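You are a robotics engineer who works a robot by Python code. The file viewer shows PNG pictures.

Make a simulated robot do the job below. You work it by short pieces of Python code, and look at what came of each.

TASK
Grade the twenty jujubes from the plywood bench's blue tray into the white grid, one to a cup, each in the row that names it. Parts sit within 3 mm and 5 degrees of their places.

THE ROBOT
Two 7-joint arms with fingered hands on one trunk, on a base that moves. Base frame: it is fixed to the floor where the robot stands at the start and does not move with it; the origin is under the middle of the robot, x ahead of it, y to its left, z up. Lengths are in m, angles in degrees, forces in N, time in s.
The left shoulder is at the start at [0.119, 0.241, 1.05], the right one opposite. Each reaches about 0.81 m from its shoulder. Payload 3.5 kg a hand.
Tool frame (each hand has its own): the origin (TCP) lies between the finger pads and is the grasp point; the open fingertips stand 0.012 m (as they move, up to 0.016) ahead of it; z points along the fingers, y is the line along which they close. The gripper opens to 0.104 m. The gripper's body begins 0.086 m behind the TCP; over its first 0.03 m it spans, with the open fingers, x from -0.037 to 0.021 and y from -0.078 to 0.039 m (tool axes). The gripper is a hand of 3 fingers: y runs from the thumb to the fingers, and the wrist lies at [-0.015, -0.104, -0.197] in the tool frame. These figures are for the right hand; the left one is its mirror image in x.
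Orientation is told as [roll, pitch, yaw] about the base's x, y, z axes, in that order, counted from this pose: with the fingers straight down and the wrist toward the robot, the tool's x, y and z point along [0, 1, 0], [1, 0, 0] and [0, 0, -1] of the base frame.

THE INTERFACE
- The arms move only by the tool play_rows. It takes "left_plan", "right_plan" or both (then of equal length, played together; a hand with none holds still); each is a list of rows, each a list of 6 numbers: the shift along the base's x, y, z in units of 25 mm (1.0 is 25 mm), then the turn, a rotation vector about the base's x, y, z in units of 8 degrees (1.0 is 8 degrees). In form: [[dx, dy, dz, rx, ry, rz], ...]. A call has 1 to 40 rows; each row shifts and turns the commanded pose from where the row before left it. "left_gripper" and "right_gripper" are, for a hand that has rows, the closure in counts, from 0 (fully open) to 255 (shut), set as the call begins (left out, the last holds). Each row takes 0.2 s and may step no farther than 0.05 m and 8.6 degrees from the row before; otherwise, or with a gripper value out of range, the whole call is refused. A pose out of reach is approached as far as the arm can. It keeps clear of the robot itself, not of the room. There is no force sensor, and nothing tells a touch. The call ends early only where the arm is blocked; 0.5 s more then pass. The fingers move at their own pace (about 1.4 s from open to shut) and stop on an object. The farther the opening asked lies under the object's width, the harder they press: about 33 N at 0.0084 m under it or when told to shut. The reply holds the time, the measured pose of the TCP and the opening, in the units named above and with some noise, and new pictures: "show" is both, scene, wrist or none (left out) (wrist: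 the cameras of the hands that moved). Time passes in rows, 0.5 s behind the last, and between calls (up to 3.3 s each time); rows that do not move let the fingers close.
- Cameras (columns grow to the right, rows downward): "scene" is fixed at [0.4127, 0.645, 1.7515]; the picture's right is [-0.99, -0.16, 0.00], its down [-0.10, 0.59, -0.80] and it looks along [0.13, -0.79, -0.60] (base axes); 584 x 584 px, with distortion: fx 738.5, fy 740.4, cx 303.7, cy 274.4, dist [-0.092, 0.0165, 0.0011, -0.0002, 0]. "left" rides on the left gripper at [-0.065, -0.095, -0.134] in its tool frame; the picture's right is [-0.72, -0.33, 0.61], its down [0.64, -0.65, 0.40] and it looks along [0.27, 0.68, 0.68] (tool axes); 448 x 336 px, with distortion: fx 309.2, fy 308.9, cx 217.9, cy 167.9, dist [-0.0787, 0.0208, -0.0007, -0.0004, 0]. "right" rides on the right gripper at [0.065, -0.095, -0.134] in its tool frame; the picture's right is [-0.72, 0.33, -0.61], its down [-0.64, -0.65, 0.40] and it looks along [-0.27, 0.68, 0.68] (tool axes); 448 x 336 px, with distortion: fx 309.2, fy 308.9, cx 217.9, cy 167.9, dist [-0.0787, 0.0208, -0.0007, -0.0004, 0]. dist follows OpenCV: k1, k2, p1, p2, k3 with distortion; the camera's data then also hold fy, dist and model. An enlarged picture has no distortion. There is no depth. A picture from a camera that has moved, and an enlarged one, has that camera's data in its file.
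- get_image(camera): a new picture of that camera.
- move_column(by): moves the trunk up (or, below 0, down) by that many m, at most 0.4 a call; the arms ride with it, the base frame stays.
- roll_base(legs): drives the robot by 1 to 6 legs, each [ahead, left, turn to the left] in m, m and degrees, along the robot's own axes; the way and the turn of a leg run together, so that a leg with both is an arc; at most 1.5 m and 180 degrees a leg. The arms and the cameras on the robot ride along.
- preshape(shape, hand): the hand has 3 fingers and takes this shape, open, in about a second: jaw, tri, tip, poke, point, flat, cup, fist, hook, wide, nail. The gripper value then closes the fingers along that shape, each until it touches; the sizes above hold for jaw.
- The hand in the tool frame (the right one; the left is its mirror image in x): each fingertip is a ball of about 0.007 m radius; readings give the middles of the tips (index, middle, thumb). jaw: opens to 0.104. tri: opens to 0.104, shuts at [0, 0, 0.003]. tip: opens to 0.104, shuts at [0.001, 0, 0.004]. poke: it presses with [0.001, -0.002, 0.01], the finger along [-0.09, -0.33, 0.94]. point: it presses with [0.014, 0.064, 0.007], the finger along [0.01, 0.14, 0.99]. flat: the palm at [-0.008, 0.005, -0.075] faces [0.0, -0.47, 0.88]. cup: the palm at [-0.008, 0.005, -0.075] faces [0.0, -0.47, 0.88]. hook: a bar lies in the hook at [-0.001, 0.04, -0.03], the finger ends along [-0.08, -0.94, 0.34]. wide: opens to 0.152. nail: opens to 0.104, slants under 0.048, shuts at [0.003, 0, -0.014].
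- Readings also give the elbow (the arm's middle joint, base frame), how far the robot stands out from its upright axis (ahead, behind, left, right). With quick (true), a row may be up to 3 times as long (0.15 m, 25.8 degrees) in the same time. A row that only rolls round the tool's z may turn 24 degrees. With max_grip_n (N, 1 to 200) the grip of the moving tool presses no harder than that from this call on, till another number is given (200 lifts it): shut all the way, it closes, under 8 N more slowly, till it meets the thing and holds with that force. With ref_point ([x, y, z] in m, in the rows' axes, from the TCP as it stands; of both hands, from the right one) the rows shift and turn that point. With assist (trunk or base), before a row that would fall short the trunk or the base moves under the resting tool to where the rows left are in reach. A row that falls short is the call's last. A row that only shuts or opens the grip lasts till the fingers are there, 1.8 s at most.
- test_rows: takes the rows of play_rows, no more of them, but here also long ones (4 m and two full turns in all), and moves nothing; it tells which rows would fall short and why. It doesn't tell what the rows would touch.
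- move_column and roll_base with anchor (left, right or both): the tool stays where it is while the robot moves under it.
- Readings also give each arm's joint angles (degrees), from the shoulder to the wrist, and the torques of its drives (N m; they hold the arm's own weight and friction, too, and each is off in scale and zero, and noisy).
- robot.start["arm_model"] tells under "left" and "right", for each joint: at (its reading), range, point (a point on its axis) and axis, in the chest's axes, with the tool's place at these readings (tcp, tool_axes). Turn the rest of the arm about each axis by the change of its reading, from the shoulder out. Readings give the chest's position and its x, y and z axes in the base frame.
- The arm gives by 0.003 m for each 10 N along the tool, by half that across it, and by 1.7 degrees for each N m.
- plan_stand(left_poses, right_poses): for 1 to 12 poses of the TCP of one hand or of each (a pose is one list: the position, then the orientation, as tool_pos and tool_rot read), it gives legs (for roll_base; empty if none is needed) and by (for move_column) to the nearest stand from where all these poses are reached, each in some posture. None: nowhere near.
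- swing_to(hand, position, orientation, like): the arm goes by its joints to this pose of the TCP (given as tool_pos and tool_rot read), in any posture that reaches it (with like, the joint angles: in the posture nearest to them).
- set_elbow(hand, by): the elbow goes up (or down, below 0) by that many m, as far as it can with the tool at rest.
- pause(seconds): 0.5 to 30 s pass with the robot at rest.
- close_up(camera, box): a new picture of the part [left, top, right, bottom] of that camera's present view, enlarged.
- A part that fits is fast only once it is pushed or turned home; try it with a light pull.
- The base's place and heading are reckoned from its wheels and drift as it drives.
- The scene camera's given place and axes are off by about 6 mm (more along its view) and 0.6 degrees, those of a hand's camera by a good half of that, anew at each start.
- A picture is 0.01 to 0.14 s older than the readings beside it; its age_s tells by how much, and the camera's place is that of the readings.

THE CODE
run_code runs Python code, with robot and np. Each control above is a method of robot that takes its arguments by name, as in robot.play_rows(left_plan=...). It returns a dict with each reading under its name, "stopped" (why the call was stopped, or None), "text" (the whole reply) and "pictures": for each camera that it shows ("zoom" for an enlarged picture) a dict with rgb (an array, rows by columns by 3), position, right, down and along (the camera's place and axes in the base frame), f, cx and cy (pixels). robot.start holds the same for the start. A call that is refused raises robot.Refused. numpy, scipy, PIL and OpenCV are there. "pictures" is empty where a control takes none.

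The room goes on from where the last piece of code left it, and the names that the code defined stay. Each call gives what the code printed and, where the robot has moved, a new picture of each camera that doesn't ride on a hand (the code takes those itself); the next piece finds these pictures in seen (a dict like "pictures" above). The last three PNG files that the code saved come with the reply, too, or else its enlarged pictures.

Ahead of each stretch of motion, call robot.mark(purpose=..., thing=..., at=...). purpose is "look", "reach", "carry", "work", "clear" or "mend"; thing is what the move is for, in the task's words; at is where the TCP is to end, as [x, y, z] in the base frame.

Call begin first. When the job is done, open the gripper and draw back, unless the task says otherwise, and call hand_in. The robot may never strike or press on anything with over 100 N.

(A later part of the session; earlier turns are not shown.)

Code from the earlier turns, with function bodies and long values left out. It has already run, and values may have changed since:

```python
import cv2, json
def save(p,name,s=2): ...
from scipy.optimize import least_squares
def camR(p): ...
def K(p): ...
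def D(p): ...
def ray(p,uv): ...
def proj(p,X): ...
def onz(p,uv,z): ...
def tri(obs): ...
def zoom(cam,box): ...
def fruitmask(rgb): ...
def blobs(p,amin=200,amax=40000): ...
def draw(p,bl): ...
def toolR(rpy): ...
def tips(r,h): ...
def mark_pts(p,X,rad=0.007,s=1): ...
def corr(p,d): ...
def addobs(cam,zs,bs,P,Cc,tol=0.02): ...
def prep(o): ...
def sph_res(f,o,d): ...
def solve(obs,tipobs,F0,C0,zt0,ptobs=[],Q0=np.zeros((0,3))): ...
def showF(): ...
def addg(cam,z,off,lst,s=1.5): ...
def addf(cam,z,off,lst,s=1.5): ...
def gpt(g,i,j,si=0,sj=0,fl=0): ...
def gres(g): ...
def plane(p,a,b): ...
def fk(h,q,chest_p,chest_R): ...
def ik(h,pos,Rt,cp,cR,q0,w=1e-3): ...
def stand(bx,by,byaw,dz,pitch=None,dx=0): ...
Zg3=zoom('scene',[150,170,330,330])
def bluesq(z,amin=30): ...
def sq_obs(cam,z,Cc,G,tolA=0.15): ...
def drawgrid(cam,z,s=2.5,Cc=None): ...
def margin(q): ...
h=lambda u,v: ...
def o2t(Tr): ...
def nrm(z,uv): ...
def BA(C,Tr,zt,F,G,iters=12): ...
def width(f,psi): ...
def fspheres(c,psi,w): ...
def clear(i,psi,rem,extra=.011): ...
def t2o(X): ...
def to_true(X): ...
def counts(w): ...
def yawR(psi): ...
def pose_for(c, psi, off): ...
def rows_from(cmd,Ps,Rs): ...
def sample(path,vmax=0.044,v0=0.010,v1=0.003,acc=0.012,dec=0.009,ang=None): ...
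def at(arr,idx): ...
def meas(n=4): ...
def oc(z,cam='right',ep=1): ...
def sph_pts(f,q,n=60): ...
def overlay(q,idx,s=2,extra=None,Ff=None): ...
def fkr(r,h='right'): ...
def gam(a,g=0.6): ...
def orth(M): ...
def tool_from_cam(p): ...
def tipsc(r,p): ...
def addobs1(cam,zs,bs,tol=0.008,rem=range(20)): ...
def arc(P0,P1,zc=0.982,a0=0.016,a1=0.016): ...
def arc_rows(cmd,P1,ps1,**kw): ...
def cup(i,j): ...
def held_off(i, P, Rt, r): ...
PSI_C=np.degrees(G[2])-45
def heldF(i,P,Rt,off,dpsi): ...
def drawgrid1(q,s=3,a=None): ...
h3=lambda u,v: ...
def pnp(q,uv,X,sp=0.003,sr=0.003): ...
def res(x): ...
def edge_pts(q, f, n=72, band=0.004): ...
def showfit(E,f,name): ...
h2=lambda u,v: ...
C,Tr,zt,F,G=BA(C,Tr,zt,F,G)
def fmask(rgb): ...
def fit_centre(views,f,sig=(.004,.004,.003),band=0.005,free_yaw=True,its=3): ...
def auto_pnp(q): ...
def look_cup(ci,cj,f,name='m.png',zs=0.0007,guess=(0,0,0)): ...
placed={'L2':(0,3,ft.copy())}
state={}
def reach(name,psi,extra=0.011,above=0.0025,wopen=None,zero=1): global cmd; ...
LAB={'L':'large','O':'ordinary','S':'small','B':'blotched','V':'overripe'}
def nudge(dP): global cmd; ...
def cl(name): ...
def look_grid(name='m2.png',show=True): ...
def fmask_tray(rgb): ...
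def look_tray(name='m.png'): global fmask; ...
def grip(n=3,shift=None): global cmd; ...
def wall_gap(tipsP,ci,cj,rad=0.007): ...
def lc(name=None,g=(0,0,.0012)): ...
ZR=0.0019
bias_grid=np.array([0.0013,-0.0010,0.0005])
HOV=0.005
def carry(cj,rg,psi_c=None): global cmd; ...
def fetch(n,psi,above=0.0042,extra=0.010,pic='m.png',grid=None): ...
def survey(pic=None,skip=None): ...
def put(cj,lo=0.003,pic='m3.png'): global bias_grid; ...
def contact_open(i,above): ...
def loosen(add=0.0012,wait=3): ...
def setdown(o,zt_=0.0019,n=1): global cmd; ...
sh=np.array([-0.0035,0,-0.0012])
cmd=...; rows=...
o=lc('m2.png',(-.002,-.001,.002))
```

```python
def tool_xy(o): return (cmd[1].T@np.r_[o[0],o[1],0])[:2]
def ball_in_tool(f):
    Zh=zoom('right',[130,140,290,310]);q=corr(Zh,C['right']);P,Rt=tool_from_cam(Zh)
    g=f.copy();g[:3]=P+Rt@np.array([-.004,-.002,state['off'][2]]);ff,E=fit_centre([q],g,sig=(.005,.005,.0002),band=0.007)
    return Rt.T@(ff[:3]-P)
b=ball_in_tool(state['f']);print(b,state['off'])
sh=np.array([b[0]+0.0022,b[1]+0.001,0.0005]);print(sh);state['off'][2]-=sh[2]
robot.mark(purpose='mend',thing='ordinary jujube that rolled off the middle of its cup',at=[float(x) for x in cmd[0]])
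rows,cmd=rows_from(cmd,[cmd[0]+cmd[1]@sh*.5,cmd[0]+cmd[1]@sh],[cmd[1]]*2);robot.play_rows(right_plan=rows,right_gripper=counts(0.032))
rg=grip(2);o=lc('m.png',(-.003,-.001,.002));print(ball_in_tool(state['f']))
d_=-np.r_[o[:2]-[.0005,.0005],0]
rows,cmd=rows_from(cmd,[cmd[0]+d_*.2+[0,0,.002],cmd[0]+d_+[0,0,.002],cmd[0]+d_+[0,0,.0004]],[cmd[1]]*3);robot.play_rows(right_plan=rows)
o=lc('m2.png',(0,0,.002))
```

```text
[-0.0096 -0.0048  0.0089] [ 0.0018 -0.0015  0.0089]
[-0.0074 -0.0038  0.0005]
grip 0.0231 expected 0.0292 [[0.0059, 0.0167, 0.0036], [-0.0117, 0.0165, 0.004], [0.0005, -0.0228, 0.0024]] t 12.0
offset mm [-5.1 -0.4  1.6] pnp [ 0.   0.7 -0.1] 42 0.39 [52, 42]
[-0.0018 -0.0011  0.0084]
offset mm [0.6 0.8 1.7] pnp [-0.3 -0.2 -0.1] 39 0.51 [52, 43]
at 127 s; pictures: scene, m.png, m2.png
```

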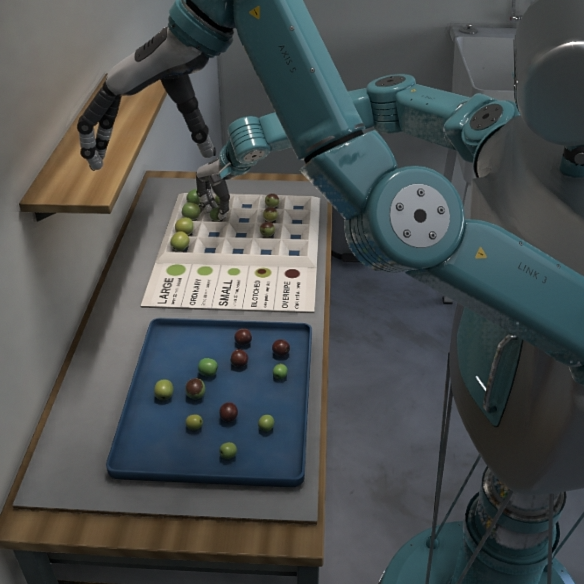

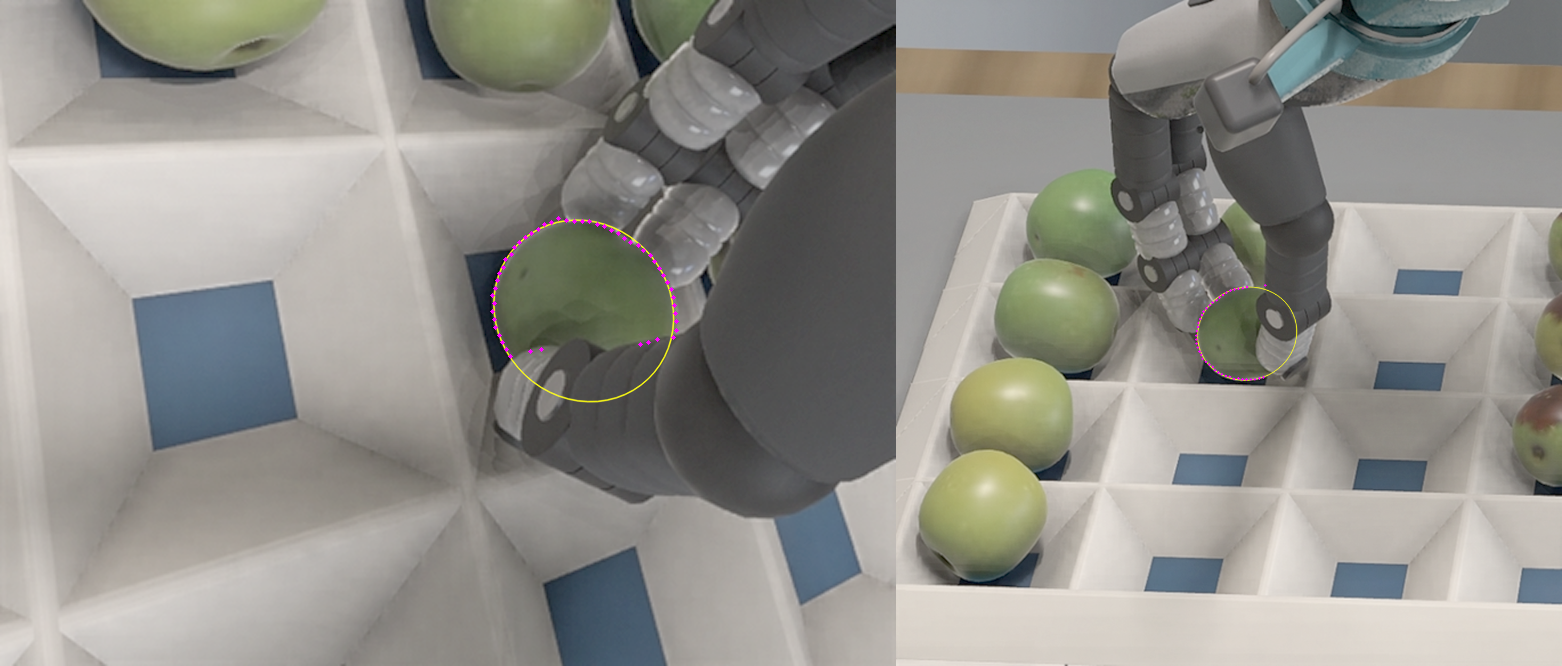

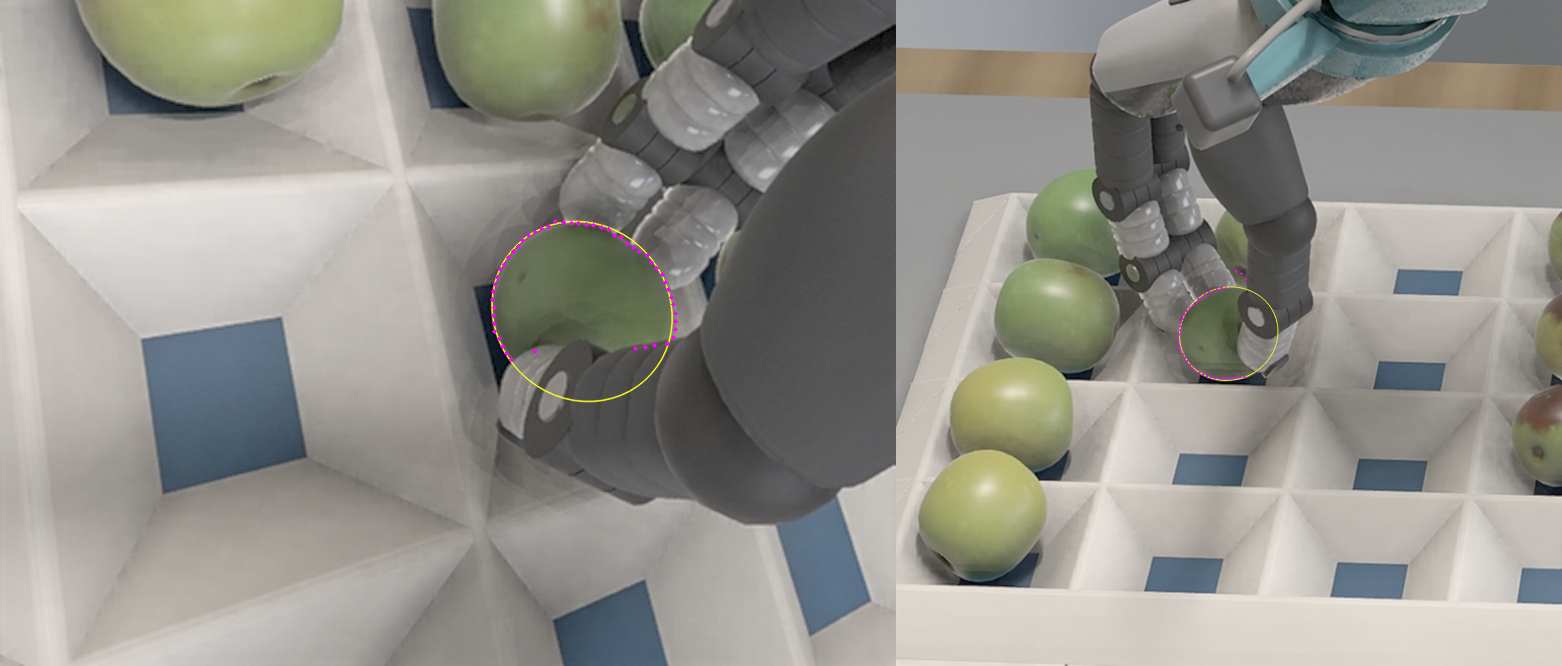

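```python
print(ball_in_tool(state['f']))
r=loosen(-0.0005,wait=2);print(ball_in_tool(state['f']));o=lc('m.png',(0,0,.002))
r=robot.play_rows(right_plan=[[0.]*6]*3,right_gripper=counts(0.031));print(r['right_grip_width'],r['right_fingertips'],r['time_s']);print(ball_in_tool(state['f']));o=lc('m2.png',(0,0,.002))
r=robot.pause(seconds=1.0);print(ball_in_tool(state['f']));o=lc('m3.png',(0,0,.002))
```

```text
[-0.0021 -0.0017  0.0084]
loosen 0.0258 0.024 [[0.0062, 0.0176, 0.0054], [-0.011, 0.0189, 0.0035], [-0.0014, -0.0232, 0.0025]]
[-0.0021 -0.0014  0.0084]
offset mm [0.3 0.8 1.3] pnp [-0.6 -0.1  0.1] 38 0.44 [56, 44]
0.0303 [[0.0058, 0.0211, 0.0039], [-0.0107, 0.0218, 0.0045], [-0.0007, -0.0246, 0.0036]] 129.1
[-0.004  -0.0003  0.0084]
offset mm [-0.7 -1.2  2.6] pnp [-0.8 -0.3  0.1] 41 0.43 [54, 42]
[-0.0031  0.0007  0.0084]
offset mm [-1.3 -2.6  2.3] pnp [-0.2  0.7  0.7] 42 0.4 [52, 38]
at 131 s; pictures: scene, m.png, m2.png, m3.png
```

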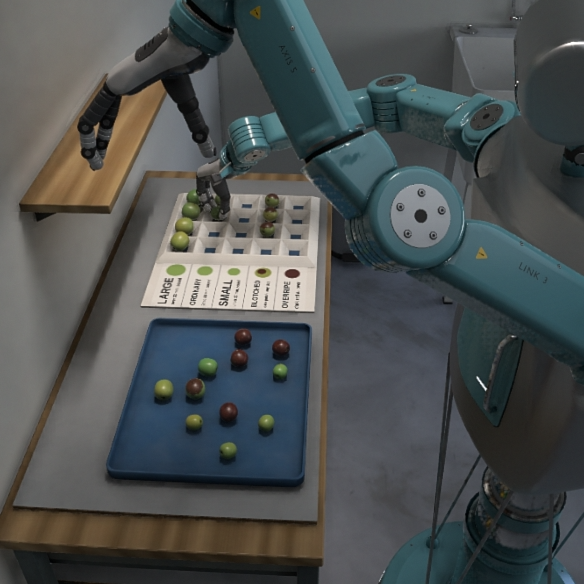

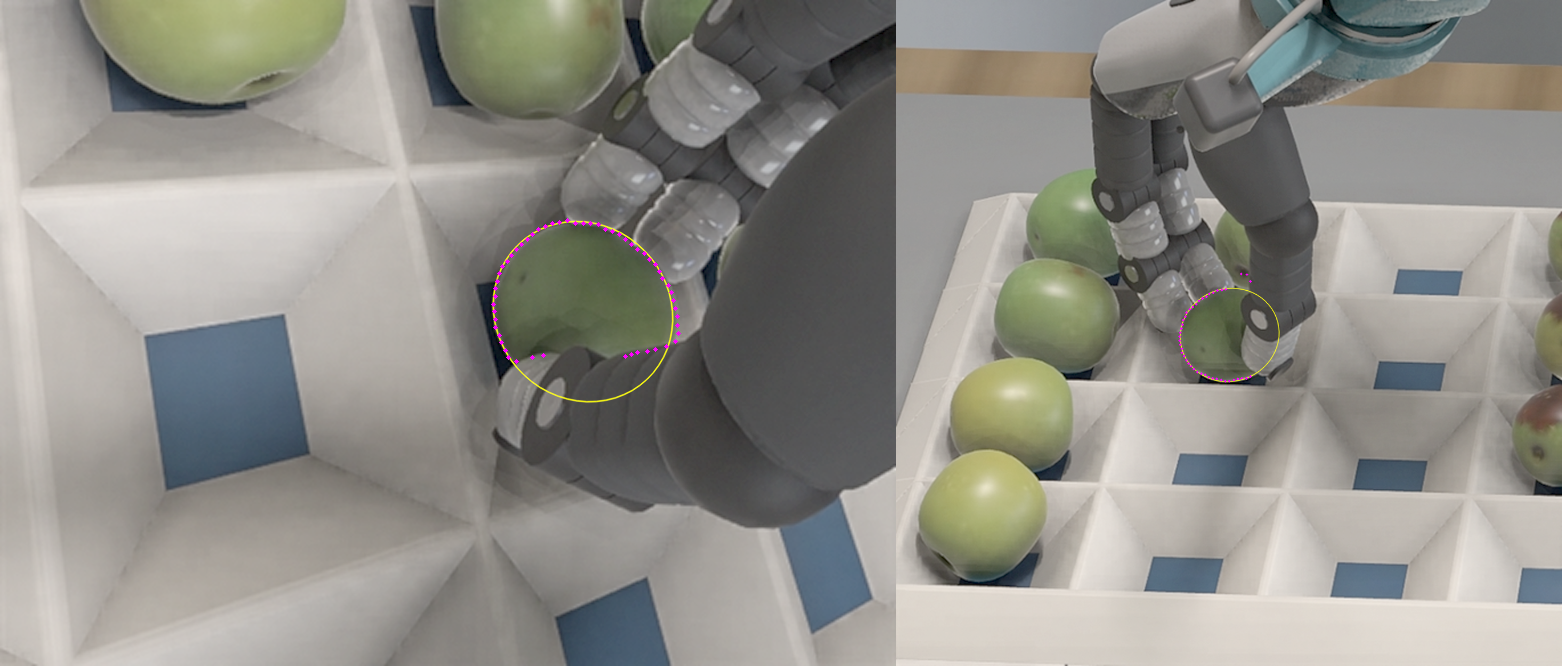

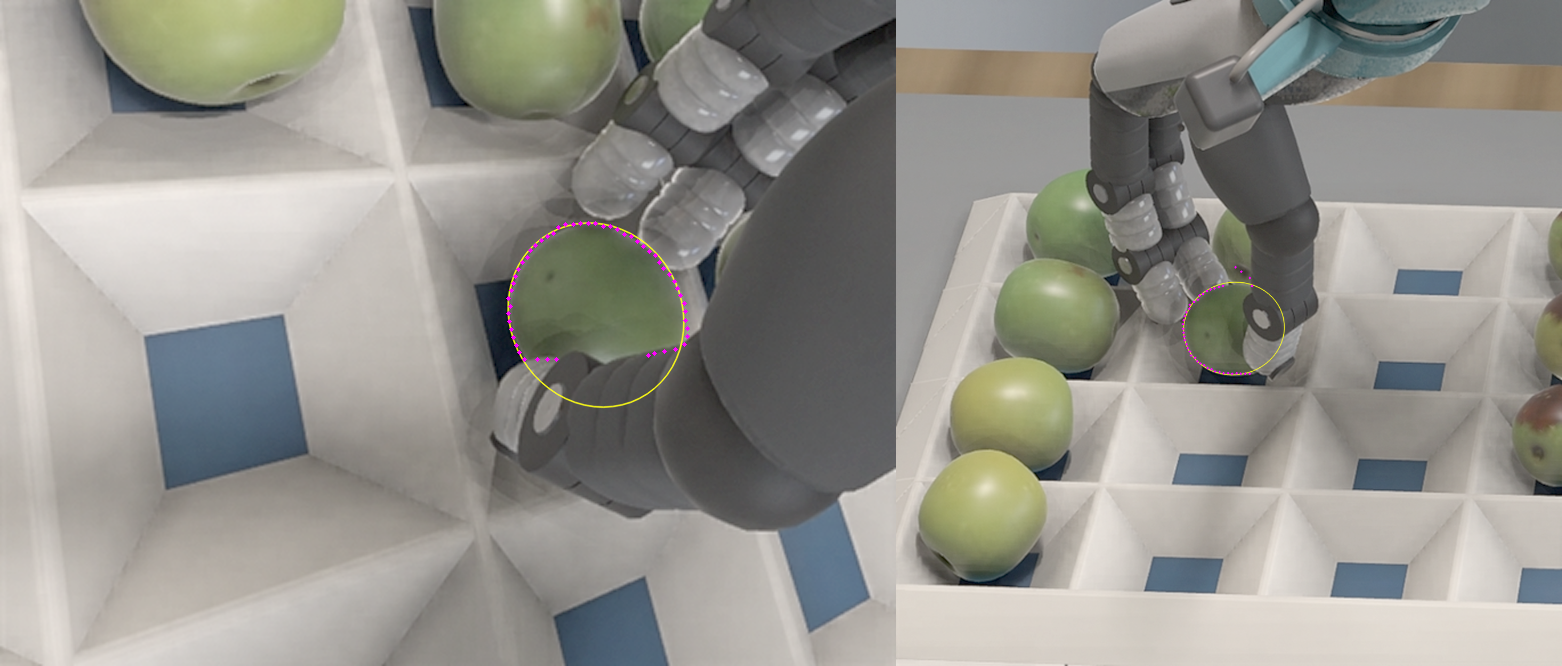

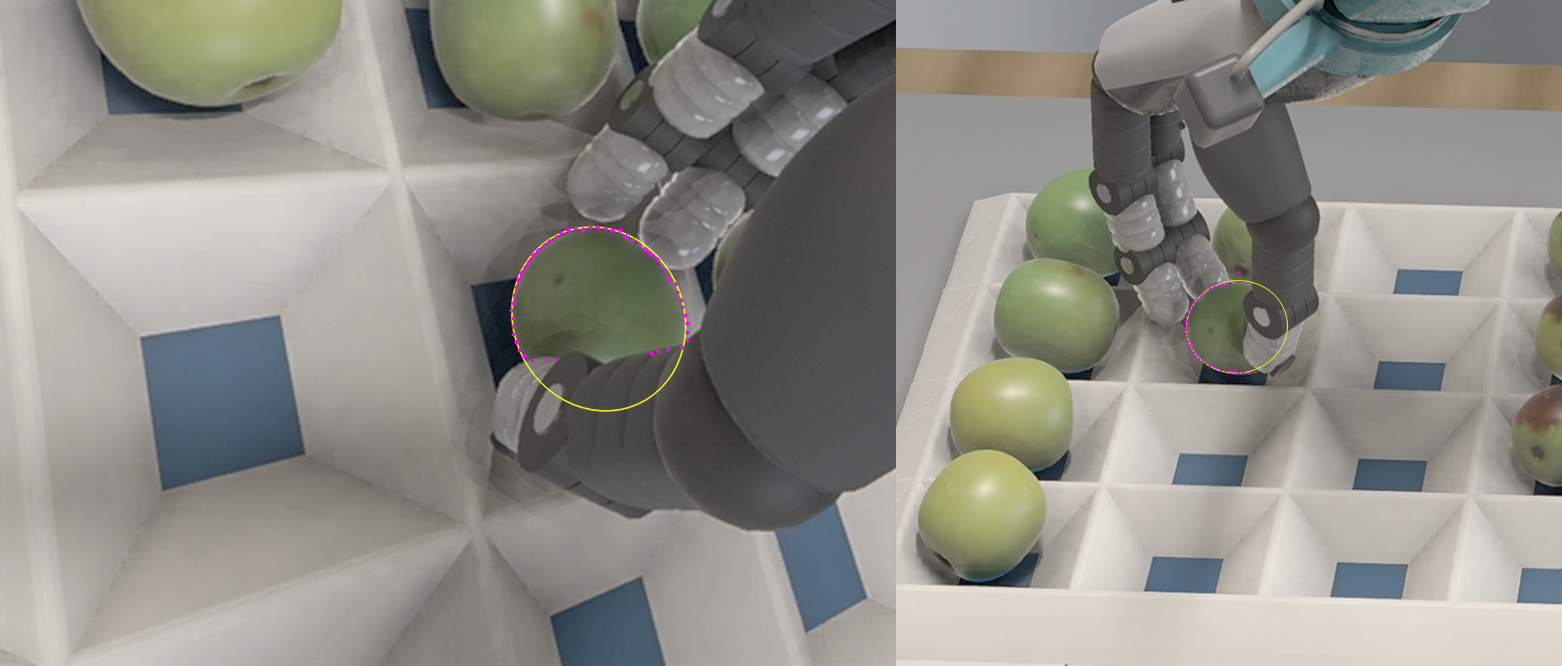

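```python
print(ball_in_tool(state['f']));o=lc('m3.png',(-.001,-.003,.002))
```

```text
[-0.0048 -0.0002  0.0084]
offset mm [-1.3 -2.3  2.6] pnp [-0.2  0.7  0.8] 42 0.42 [53, 40]
at 131 s; pictures: m3.png
```

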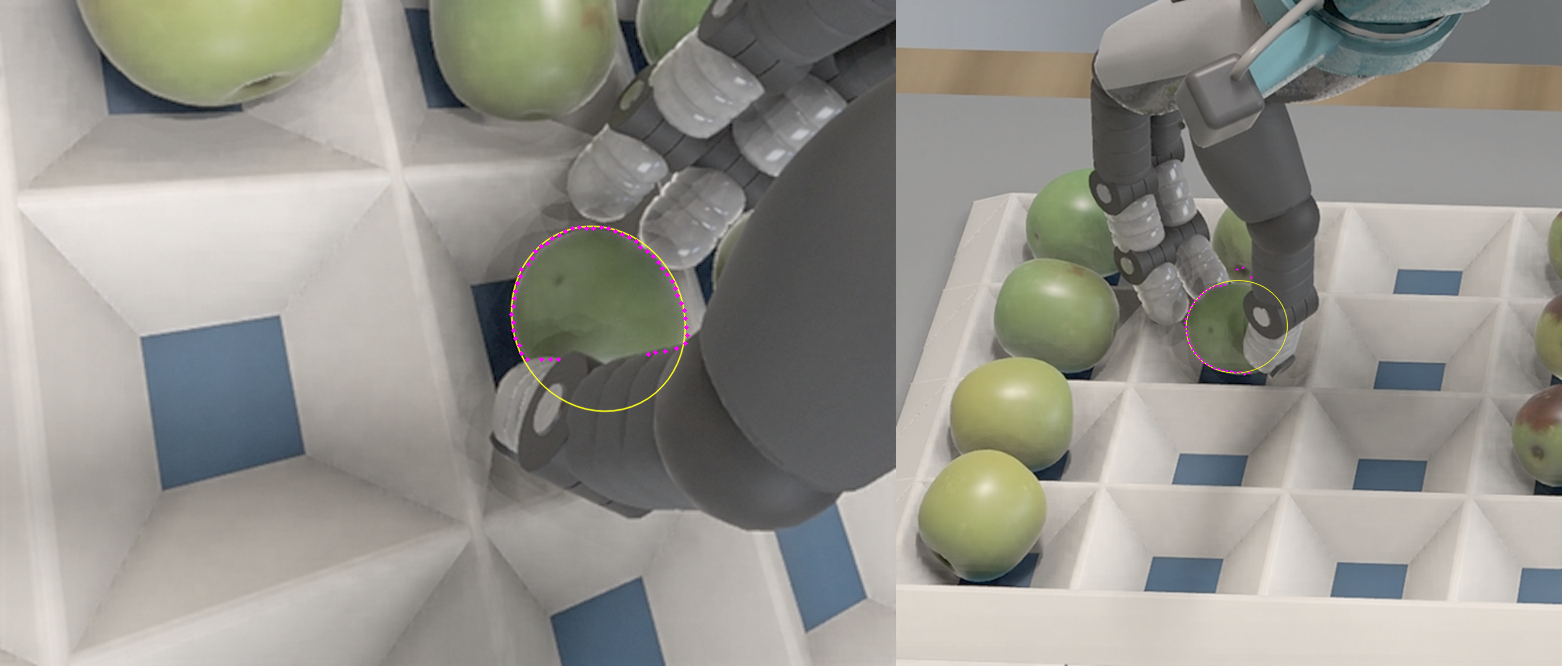

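```python
def fetch(n,psi,above=0.0042,extra=0.010,pic='m.png',grid=None,zero=1):
    r=reach(n,psi,extra=extra,above=above,zero=zero);look_tray(pic);g_=look_grid(grid or 'm2.png',show=grid is not None)
    s=state['seen'];assert r['stopped'] is None and abs(s[0]+.0015)<.003 and abs(s[1])<.0035,'not centred'
AIM=yawR(PSI_C)@np.array([0.0006,0,0])
def put(cj,lo=0.0016,pic='m3.png'):
    global bias_grid
    rg=grip(2);r=carry(cj,rg)
    assert r['stopped'] is None and r['right_grip_width']>2*state['f'][5]-0.010,'lost?'
    o=lc(pic,(0,0,ZR+HOV))-AIM
    assert np.hypot(*o[:2])<0.005 and abs(o[2]-ZR-HOV)<0.0035,'unexpected'
    bias_grid-=np.array([.4,.4,.3])*(o-[0,0,ZR+HOV])
    o[2]=0.7*o[2]+0.3*(ZR+HOV);o[:2]*=0.75
    setdown(o,n=2);o=lc('m2.png',(0,0,ZR))
    assert np.hypot(*o[:2])<0.0022 and o[2]<0.0036,'off the middle'
    loosen(lo,wait=2);o=lc(pic,(0,0,ZR));survey()
    assert np.hypot(*o[:2])<0.0024,'rolled'
cl('O2');fetch('O2',-12,zero=0);put(1)
```

```text
O2 best 81 [(-30, 24), (-20, 22), (-10, 18), (0, 13), (10, 9), (20, 5), (30, 3), (40, 4), (50, 2), (60, -1), (70, -1), (80, 0)]
reach O2 rows 16 clear 19 None open 0.0437 read-cmd [ 0.9 -1.   1.4] [ 0.5 -0.6  0.6] [-0.1, 0.0, -12.1] [68.3, 25.0, -76.8, 98.9, 28.4, -97.9, 93.2]
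fruit in tool frame mm [-2.8 -1.2  8.5] 72
L2 (0, 3) [-1.1 -1.1] |1.5| 56; L1 (0, 2) [-0.2 -2.3] |2.3| 42; L3 (0, 1) [3.  0.7] |3.1| 45; L4 (0, 0) [ 3.5 -1.7] |3.9| 57; B3 (3, 3) [ 1.7 -2.8] |3.3| 58; B4 (3, 2) [ 1.4 -4. ] |4.2| 54; B1 (3, 1) [ 2.7 -2.2] |3.5| 21; O4 (1, 3) [-1.8 -0.4] |1.8| 59; O1 (1, 2) [-2.  -3.1] |3.7| 60; 
grip 0.0227 expected 0.0327 [[0.0064, 0.0146, 0.0043], [-0.0116, 0.0174, 0.0032], [-0.0003, -0.0228, 0.0021]] t 1.5
Traceback (most recent call last):
  File "code63", line 18, in <module>
    cl('O2');fetch('O2',-12,zero=0);put(1)
                                    ~~~^^^
  File "code63", line 8, in put
    rg=grip(2);r=carry(cj,rg)
  File "code47", line 21, in grip
    assert abs(r['right_grip_width']-(w-0.003))<0.005,'grip width unexpected'
           ^^^^^^^^^^^^^^^^^^^^^^^^^^^^^^^^^^^^^^^^^^
AssertionError: grip width unexpected
at 136 s; pictures: scene, m.png
```

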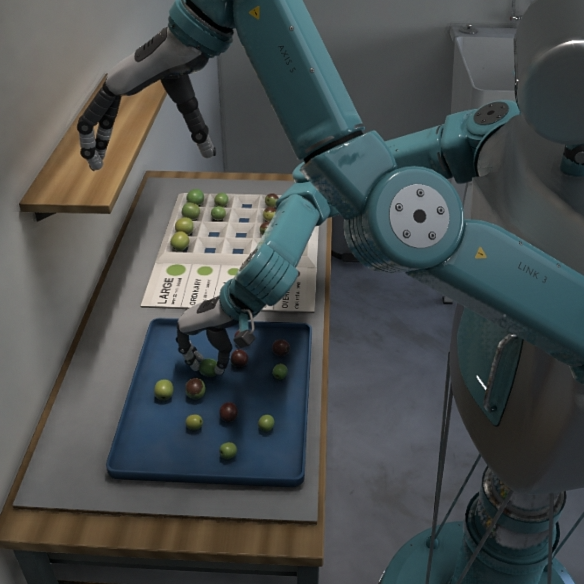

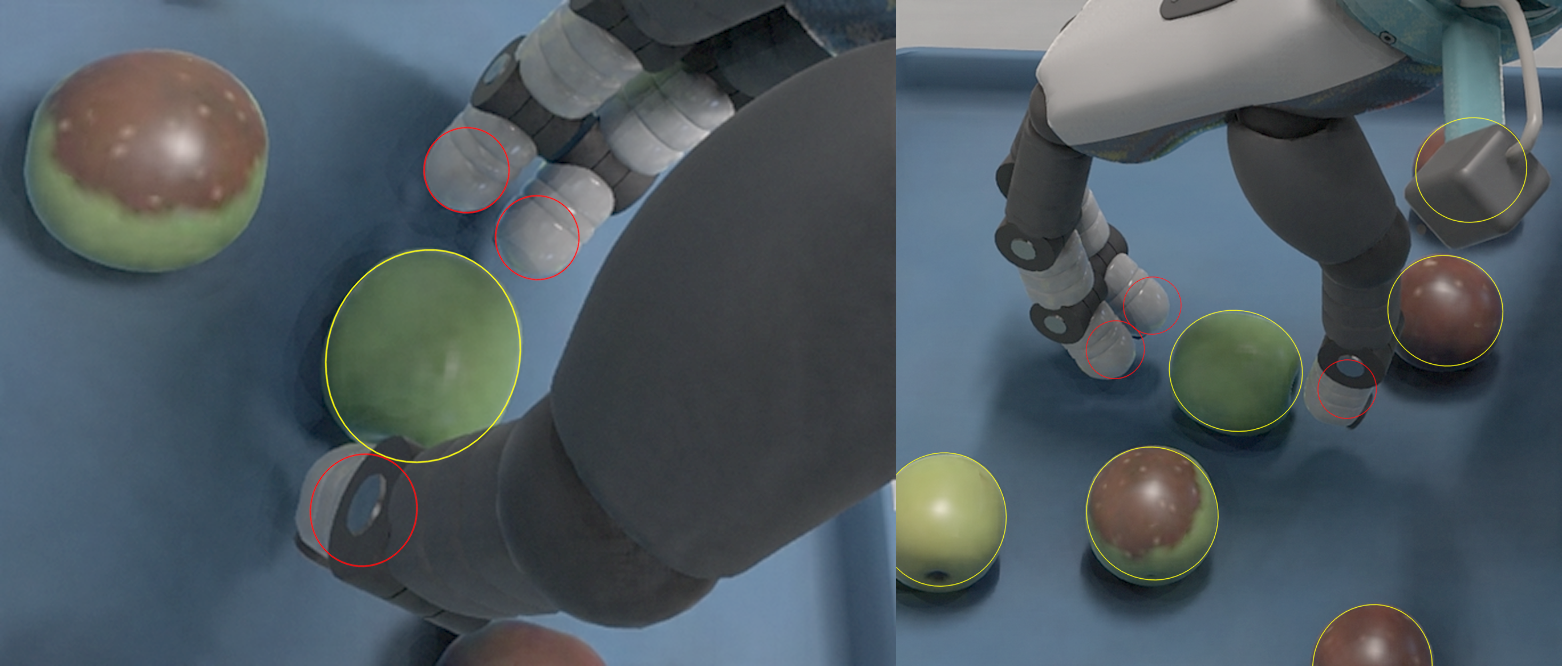

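```python
def grid_shift(show=None):
    Zn=zoom('scene',[150,170,330,330])
    a=cv2.cvtColor(Zg3['rgb'],cv2.COLOR_RGB2GRAY).astype(np.float32);b=cv2.cvtColor(Zn['rgb'],cv2.COLOR_RGB2GRAY).astype(np.float32)
    q=oc(Zg3,'scene');pts=[gpt(G0,i,j) for i in range(6) for j in range(5)]+[gpt(G0,i+.5,j+.5,0,1,1) for i in range(5) for j in range(4)]
    pts+=list(onz(q,[[86,357],[180,360],[274,363],[368,366],[462,369],[60,440],[150,440],[250,440],[350,445],[450,445],[532,490],[95,112],[550,126]],0.893))
    A=[];B_=[]
    for X in pts:
        u=np.round(proj(q,X)[0]).astype(int);h_=14;s_=9
        if u.min()<h_+s_ or u.max()>583-h_-s_: continue
        t=a[u[1]-h_:u[1]+h_+1,u[0]-h_:u[0]+h_+1];w=b[u[1]-h_-s_:u[1]+h_+s_+1,u[0]-h_-s_:u[0]+h_+s_+1]
        m=cv2.matchTemplate(w,t,cv2.TM_CCOEFF_NORMED);y,x=np.unravel_index(m.argmax(),m.shape)
        if m.max()<0.9 or x in(0,2*s_) or y in (0,2*s_): continue
        dx=.5*(m[y,x-1]-m[y,x+1])/(m[y,x-1]-2*m[y,x]+m[y,x+1]);dy=.5*(m[y-1,x]-m[y+1,x])/(m[y-1,x]-2*m[y,x]+m[y+1,x])
        A.append(onz(q,u,X[2])[0]);B_.append(onz(q,u+[x+dx-s_,y+dy-s_],X[2])[0])
    A=np.array(A);B_=np.array(B_)
    def res(x):
        v=A[:,:2]-G0[:2];return ((B_-A)[:,:2]-x[:2]-x[2]*np.c_[-v[:,1],v[:,0]]).ravel()/0.0003
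    s=least_squares(res,np.zeros(3),loss='cauchy',x_scale=.001)
    print('grid moved mm',np.round(s.x[:2]*1000,2),'deg',round(np.degrees(s.x[2]),2),'n',len(A),'med',round(float(np.median(abs(s.fun)))*.3,2))
    if show: save(np.hstack([Zg3['rgb'],Zn['rgb']]),show,1.5)
    return s.x
G0=G.copy();x=grid_shift('m.png')
```

```text
grid moved mm [ 0.19 -0.1 ] deg 0.01 n 23 med 0.04
at 136 s; pictures: m.png
```

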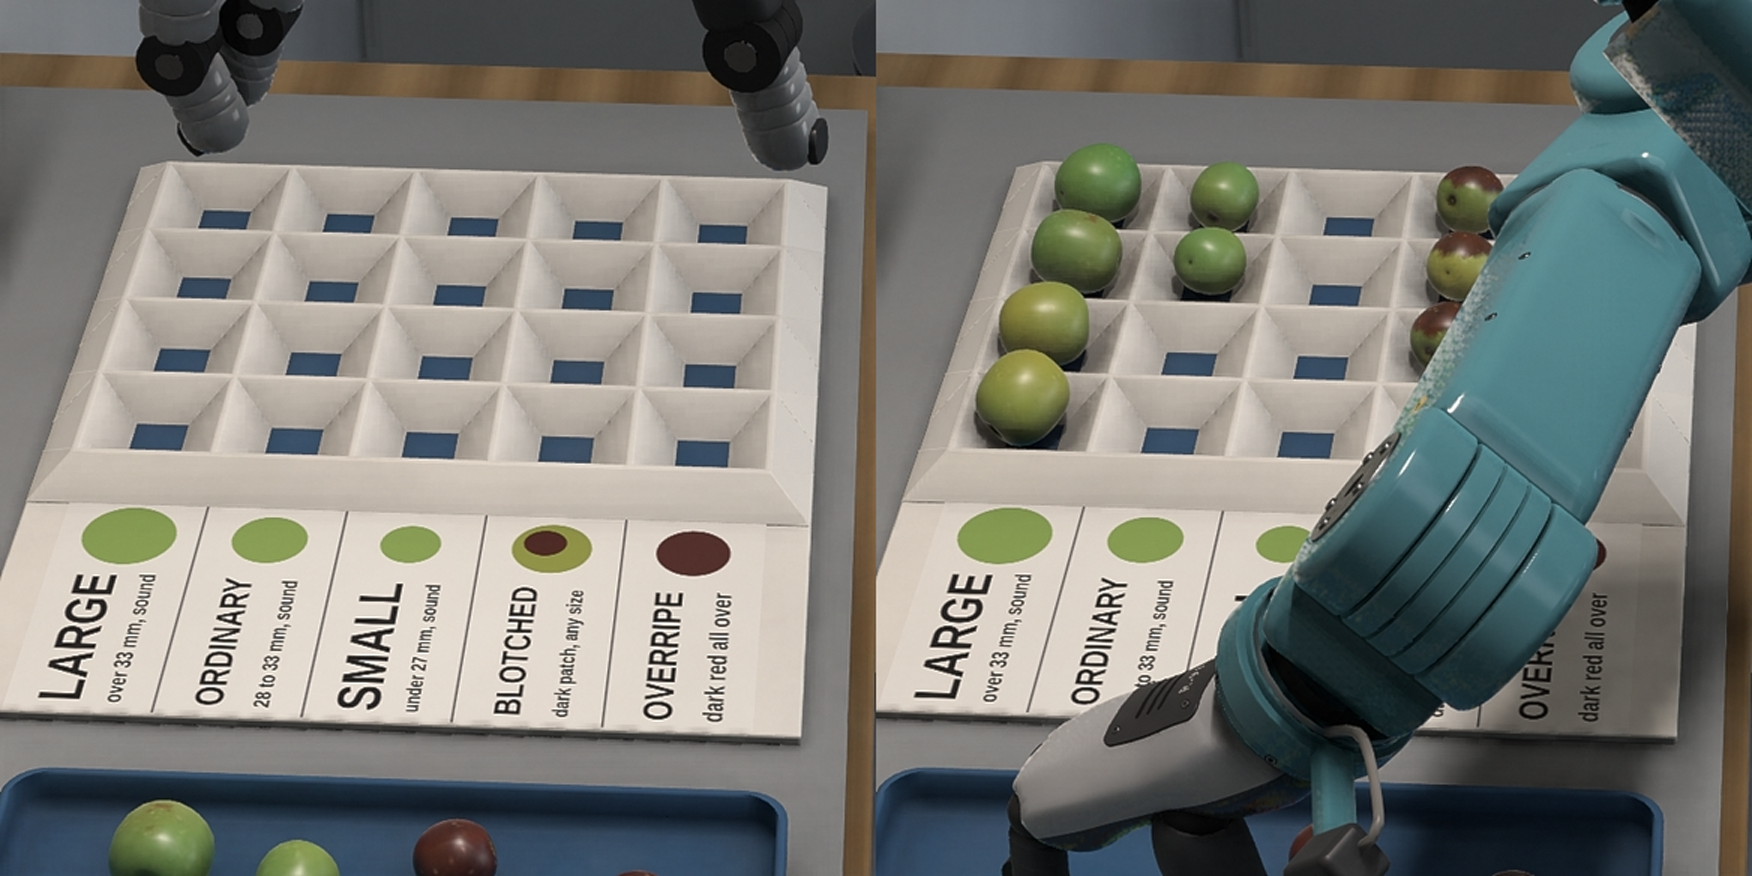

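```python
G[:3]=G0[:3]+x
def grip(n=2):
    r=robot.play_rows(right_plan=[[0.]*6],right_gripper=255,max_grip_n=n)
    w=2*F[state['i'],5]-0.006
    print('grip',r['right_grip_width'],'expected',round(w,4),r['right_fingertips'])
    assert abs(r['right_grip_width']-w)<0.0045,'grip width unexpected'
    return r
def put(cj,lo=0.0016,pic='m3.png',rg=None):
    global bias_grid
    rg=rg or grip(2);r=carry(cj,rg)
    assert r['stopped'] is None and r['right_grip_width']>2*state['f'][5]-0.011,'lost?'
    o=lc(pic,(0,0,ZR+HOV))-AIM
    assert np.hypot(*o[:2])<0.005 and abs(o[2]-ZR-HOV)<0.0035,'unexpected'
    bias_grid-=np.array([.4,.4,.3])*(o-[0,0,ZR+HOV])
    o[2]=0.7*o[2]+0.3*(ZR+HOV);o[:2]*=0.75
    setdown(o,zt_=0.0021,n=2);o=lc('m2.png',(0,0,ZR))
    assert np.hypot(*o[:2])<0.0022 and o[2]<0.0038,'off the middle'
    loosen(lo,wait=2);o=lc(pic,(0,0,ZR));survey()
    assert np.hypot(*o[:2])<0.0024,'rolled'
put(1,rg={'right_fingertips':[[0.0064,0.0146,0.0043],[-0.0116,0.0174,0.0032],[-0.0003,-0.0228,0.0021]]})
cl('O3');cl('B2')
```

```text
carry O2 (1, 1) rows 15 None grip 0.0212 off [-2.5 -2.5  7.7] read-cmd [-0.9  0.7  0.7] [60.2, 68.6, -64.5, 89.2, 40.5, -73.0, 80.9]
offset mm [-0.2  1.6  6.4] pnp [-0.8  0.1 -0.2] 44 0.48 [48, 40]
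offset mm [ 0.6 -1.1  2.8] pnp [0.1 0.1 1. ] 43 0.42 [48, 40]
loosen 0.0281 0.0287 [[0.0055, 0.0207, 0.0042], [-0.0113, 0.0217, 0.0035], [0.0004, -0.0222, 0.0032]]
offset mm [ 0.6 -0.2  2.3] pnp [-0.6  0.1  1.2] 44 0.45 [52, 43]
 hand view L3 [ 3.1 -0.1] 69; hand view L4 [ 3.  -2.3] 72;
O3 best 16 [(-30, 12), (-20, 7), (-10, 3), (0, 0), (10, -2), (20, -1), (30, 1), (40, 4), (50, 8), (60, 12), (70, 17), (80, 22)]
B2 best 45 [(-30, 4), (-20, 0), (-10, -2), (0, -2), (10, -1), (20, -2), (30, -2), (40, -1), (50, 1), (60, 5), (70, 10), (80, 15)]
at 141 s; pictures: scene, m2.png, m3.png
```

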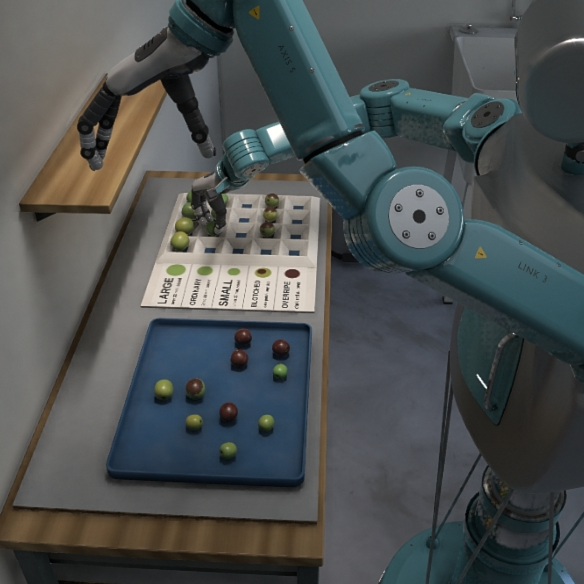

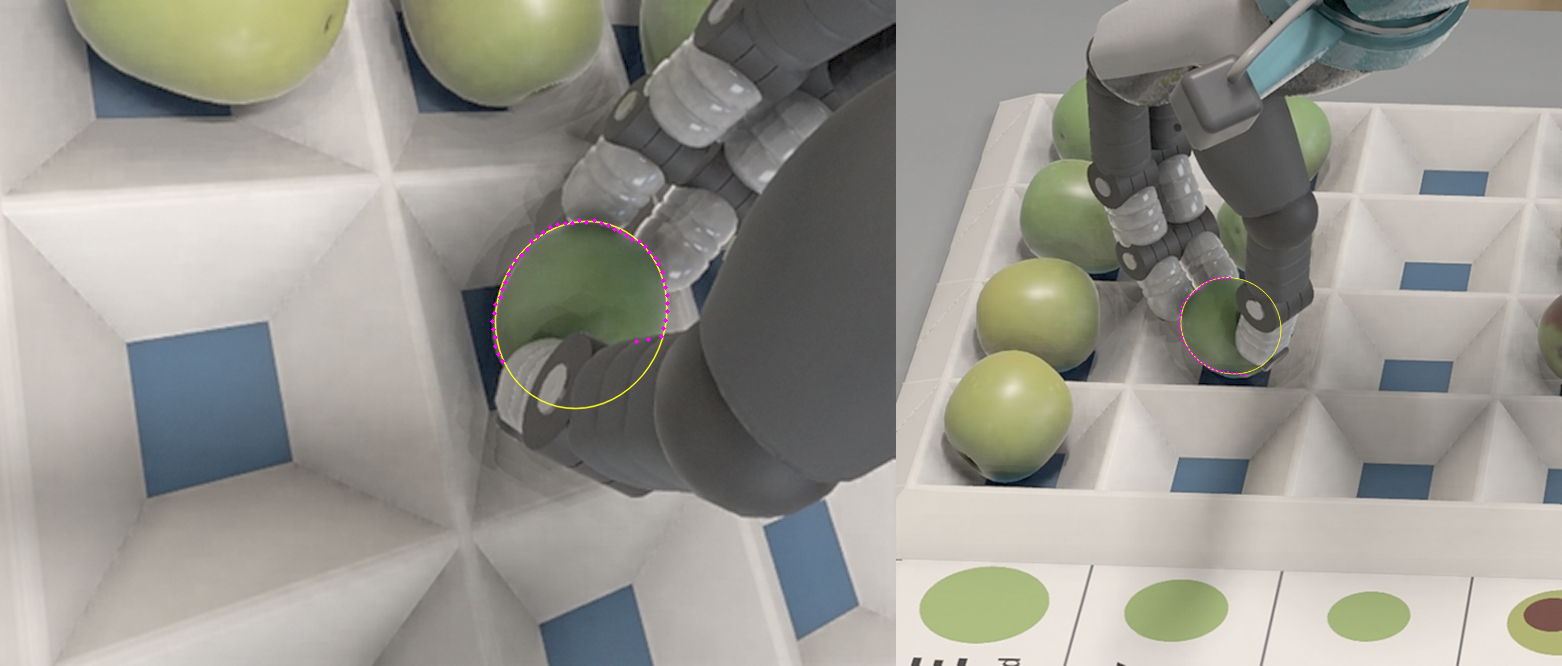

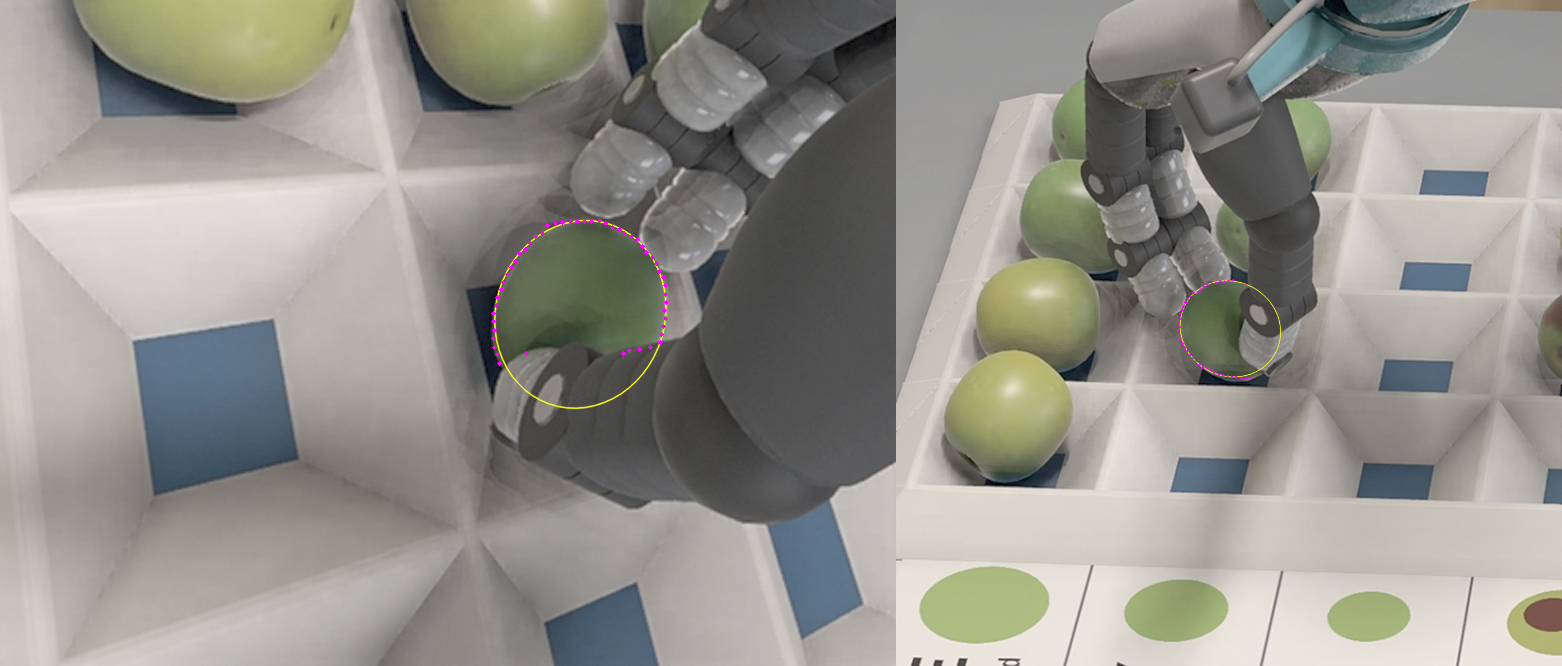

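```python
def width(f,psi): return 2*f[5]+0.0008
fetch('O3',-27);put(0)
```

```text
reach O3 rows 17 clear 10 None open 0.0411 read-cmd [ 1.7 -2.   3.4] [-0.5 -1.5  2.5] [-0.2, -0.3, -27.4] [73.7, 5.8, -75.7, 65.9, 28.1, -96.9, 97.0]
fruit in tool frame mm [-1.3 -0.9 10.4] 69
L2 (0, 3) [-1.3 -1. ] |1.6| 56; L1 (0, 2) [-0.3 -2.4] |2.5| 46; L3 (0, 1) [3.  1.2] |3.2| 45; L4 (0, 0) [ 3.4 -1.5] |3.7| 57; B3 (3, 3) [ 0.8 -1.8] |2.0| 62; B4 (3, 2) [ 0.7 -2.8] |2.8| 15; B1 (3, 1) [0. 0.] |0.0| 0; O4 (1, 3) [-1.9 -0.4] |2.0| 59; O1 (1, 2) [-2.3 -3. ] |3.7| 51; O2 (1, 1) [ 0.5 -1.4] |1.5| 64; 
grip 0.0209 expected 0.0235 [[0.0055, 0.0187, 0.0036], [-0.0105, 0.0159, 0.0032], [0.0002, -0.0218, 0.0027]]
carry O3 (1, 0) rows 15 None grip 0.0202 off [-1.3 -1.4  7.7] read-cmd [ 1.7 -0.6 -1.6] [61.7, 63.8, -65.6, 93.6, 37.7, -80.4, 86.8]
offset mm [ 0.9 -0.5  1.6] pnp [-0.8  0.8  0.7] 26 0.36 [49, 40]
Traceback (most recent call last):
  File "code66", line 3, in <module>
    fetch('O3',-27);put(0)
                    ~~~^^^
  File "code65", line 14, in put
    assert np.hypot(*o[:2])<0.005 and abs(o[2]-ZR-HOV)<0.0035,'unexpected'
           ^^^^^^^^^^^^^^^^^^^^^^^^^^^^^^^^^^^^^^^^^^^^^^^^^^
AssertionError: unexpected
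at 150 s; pictures: scene, m.png, m3.png
```

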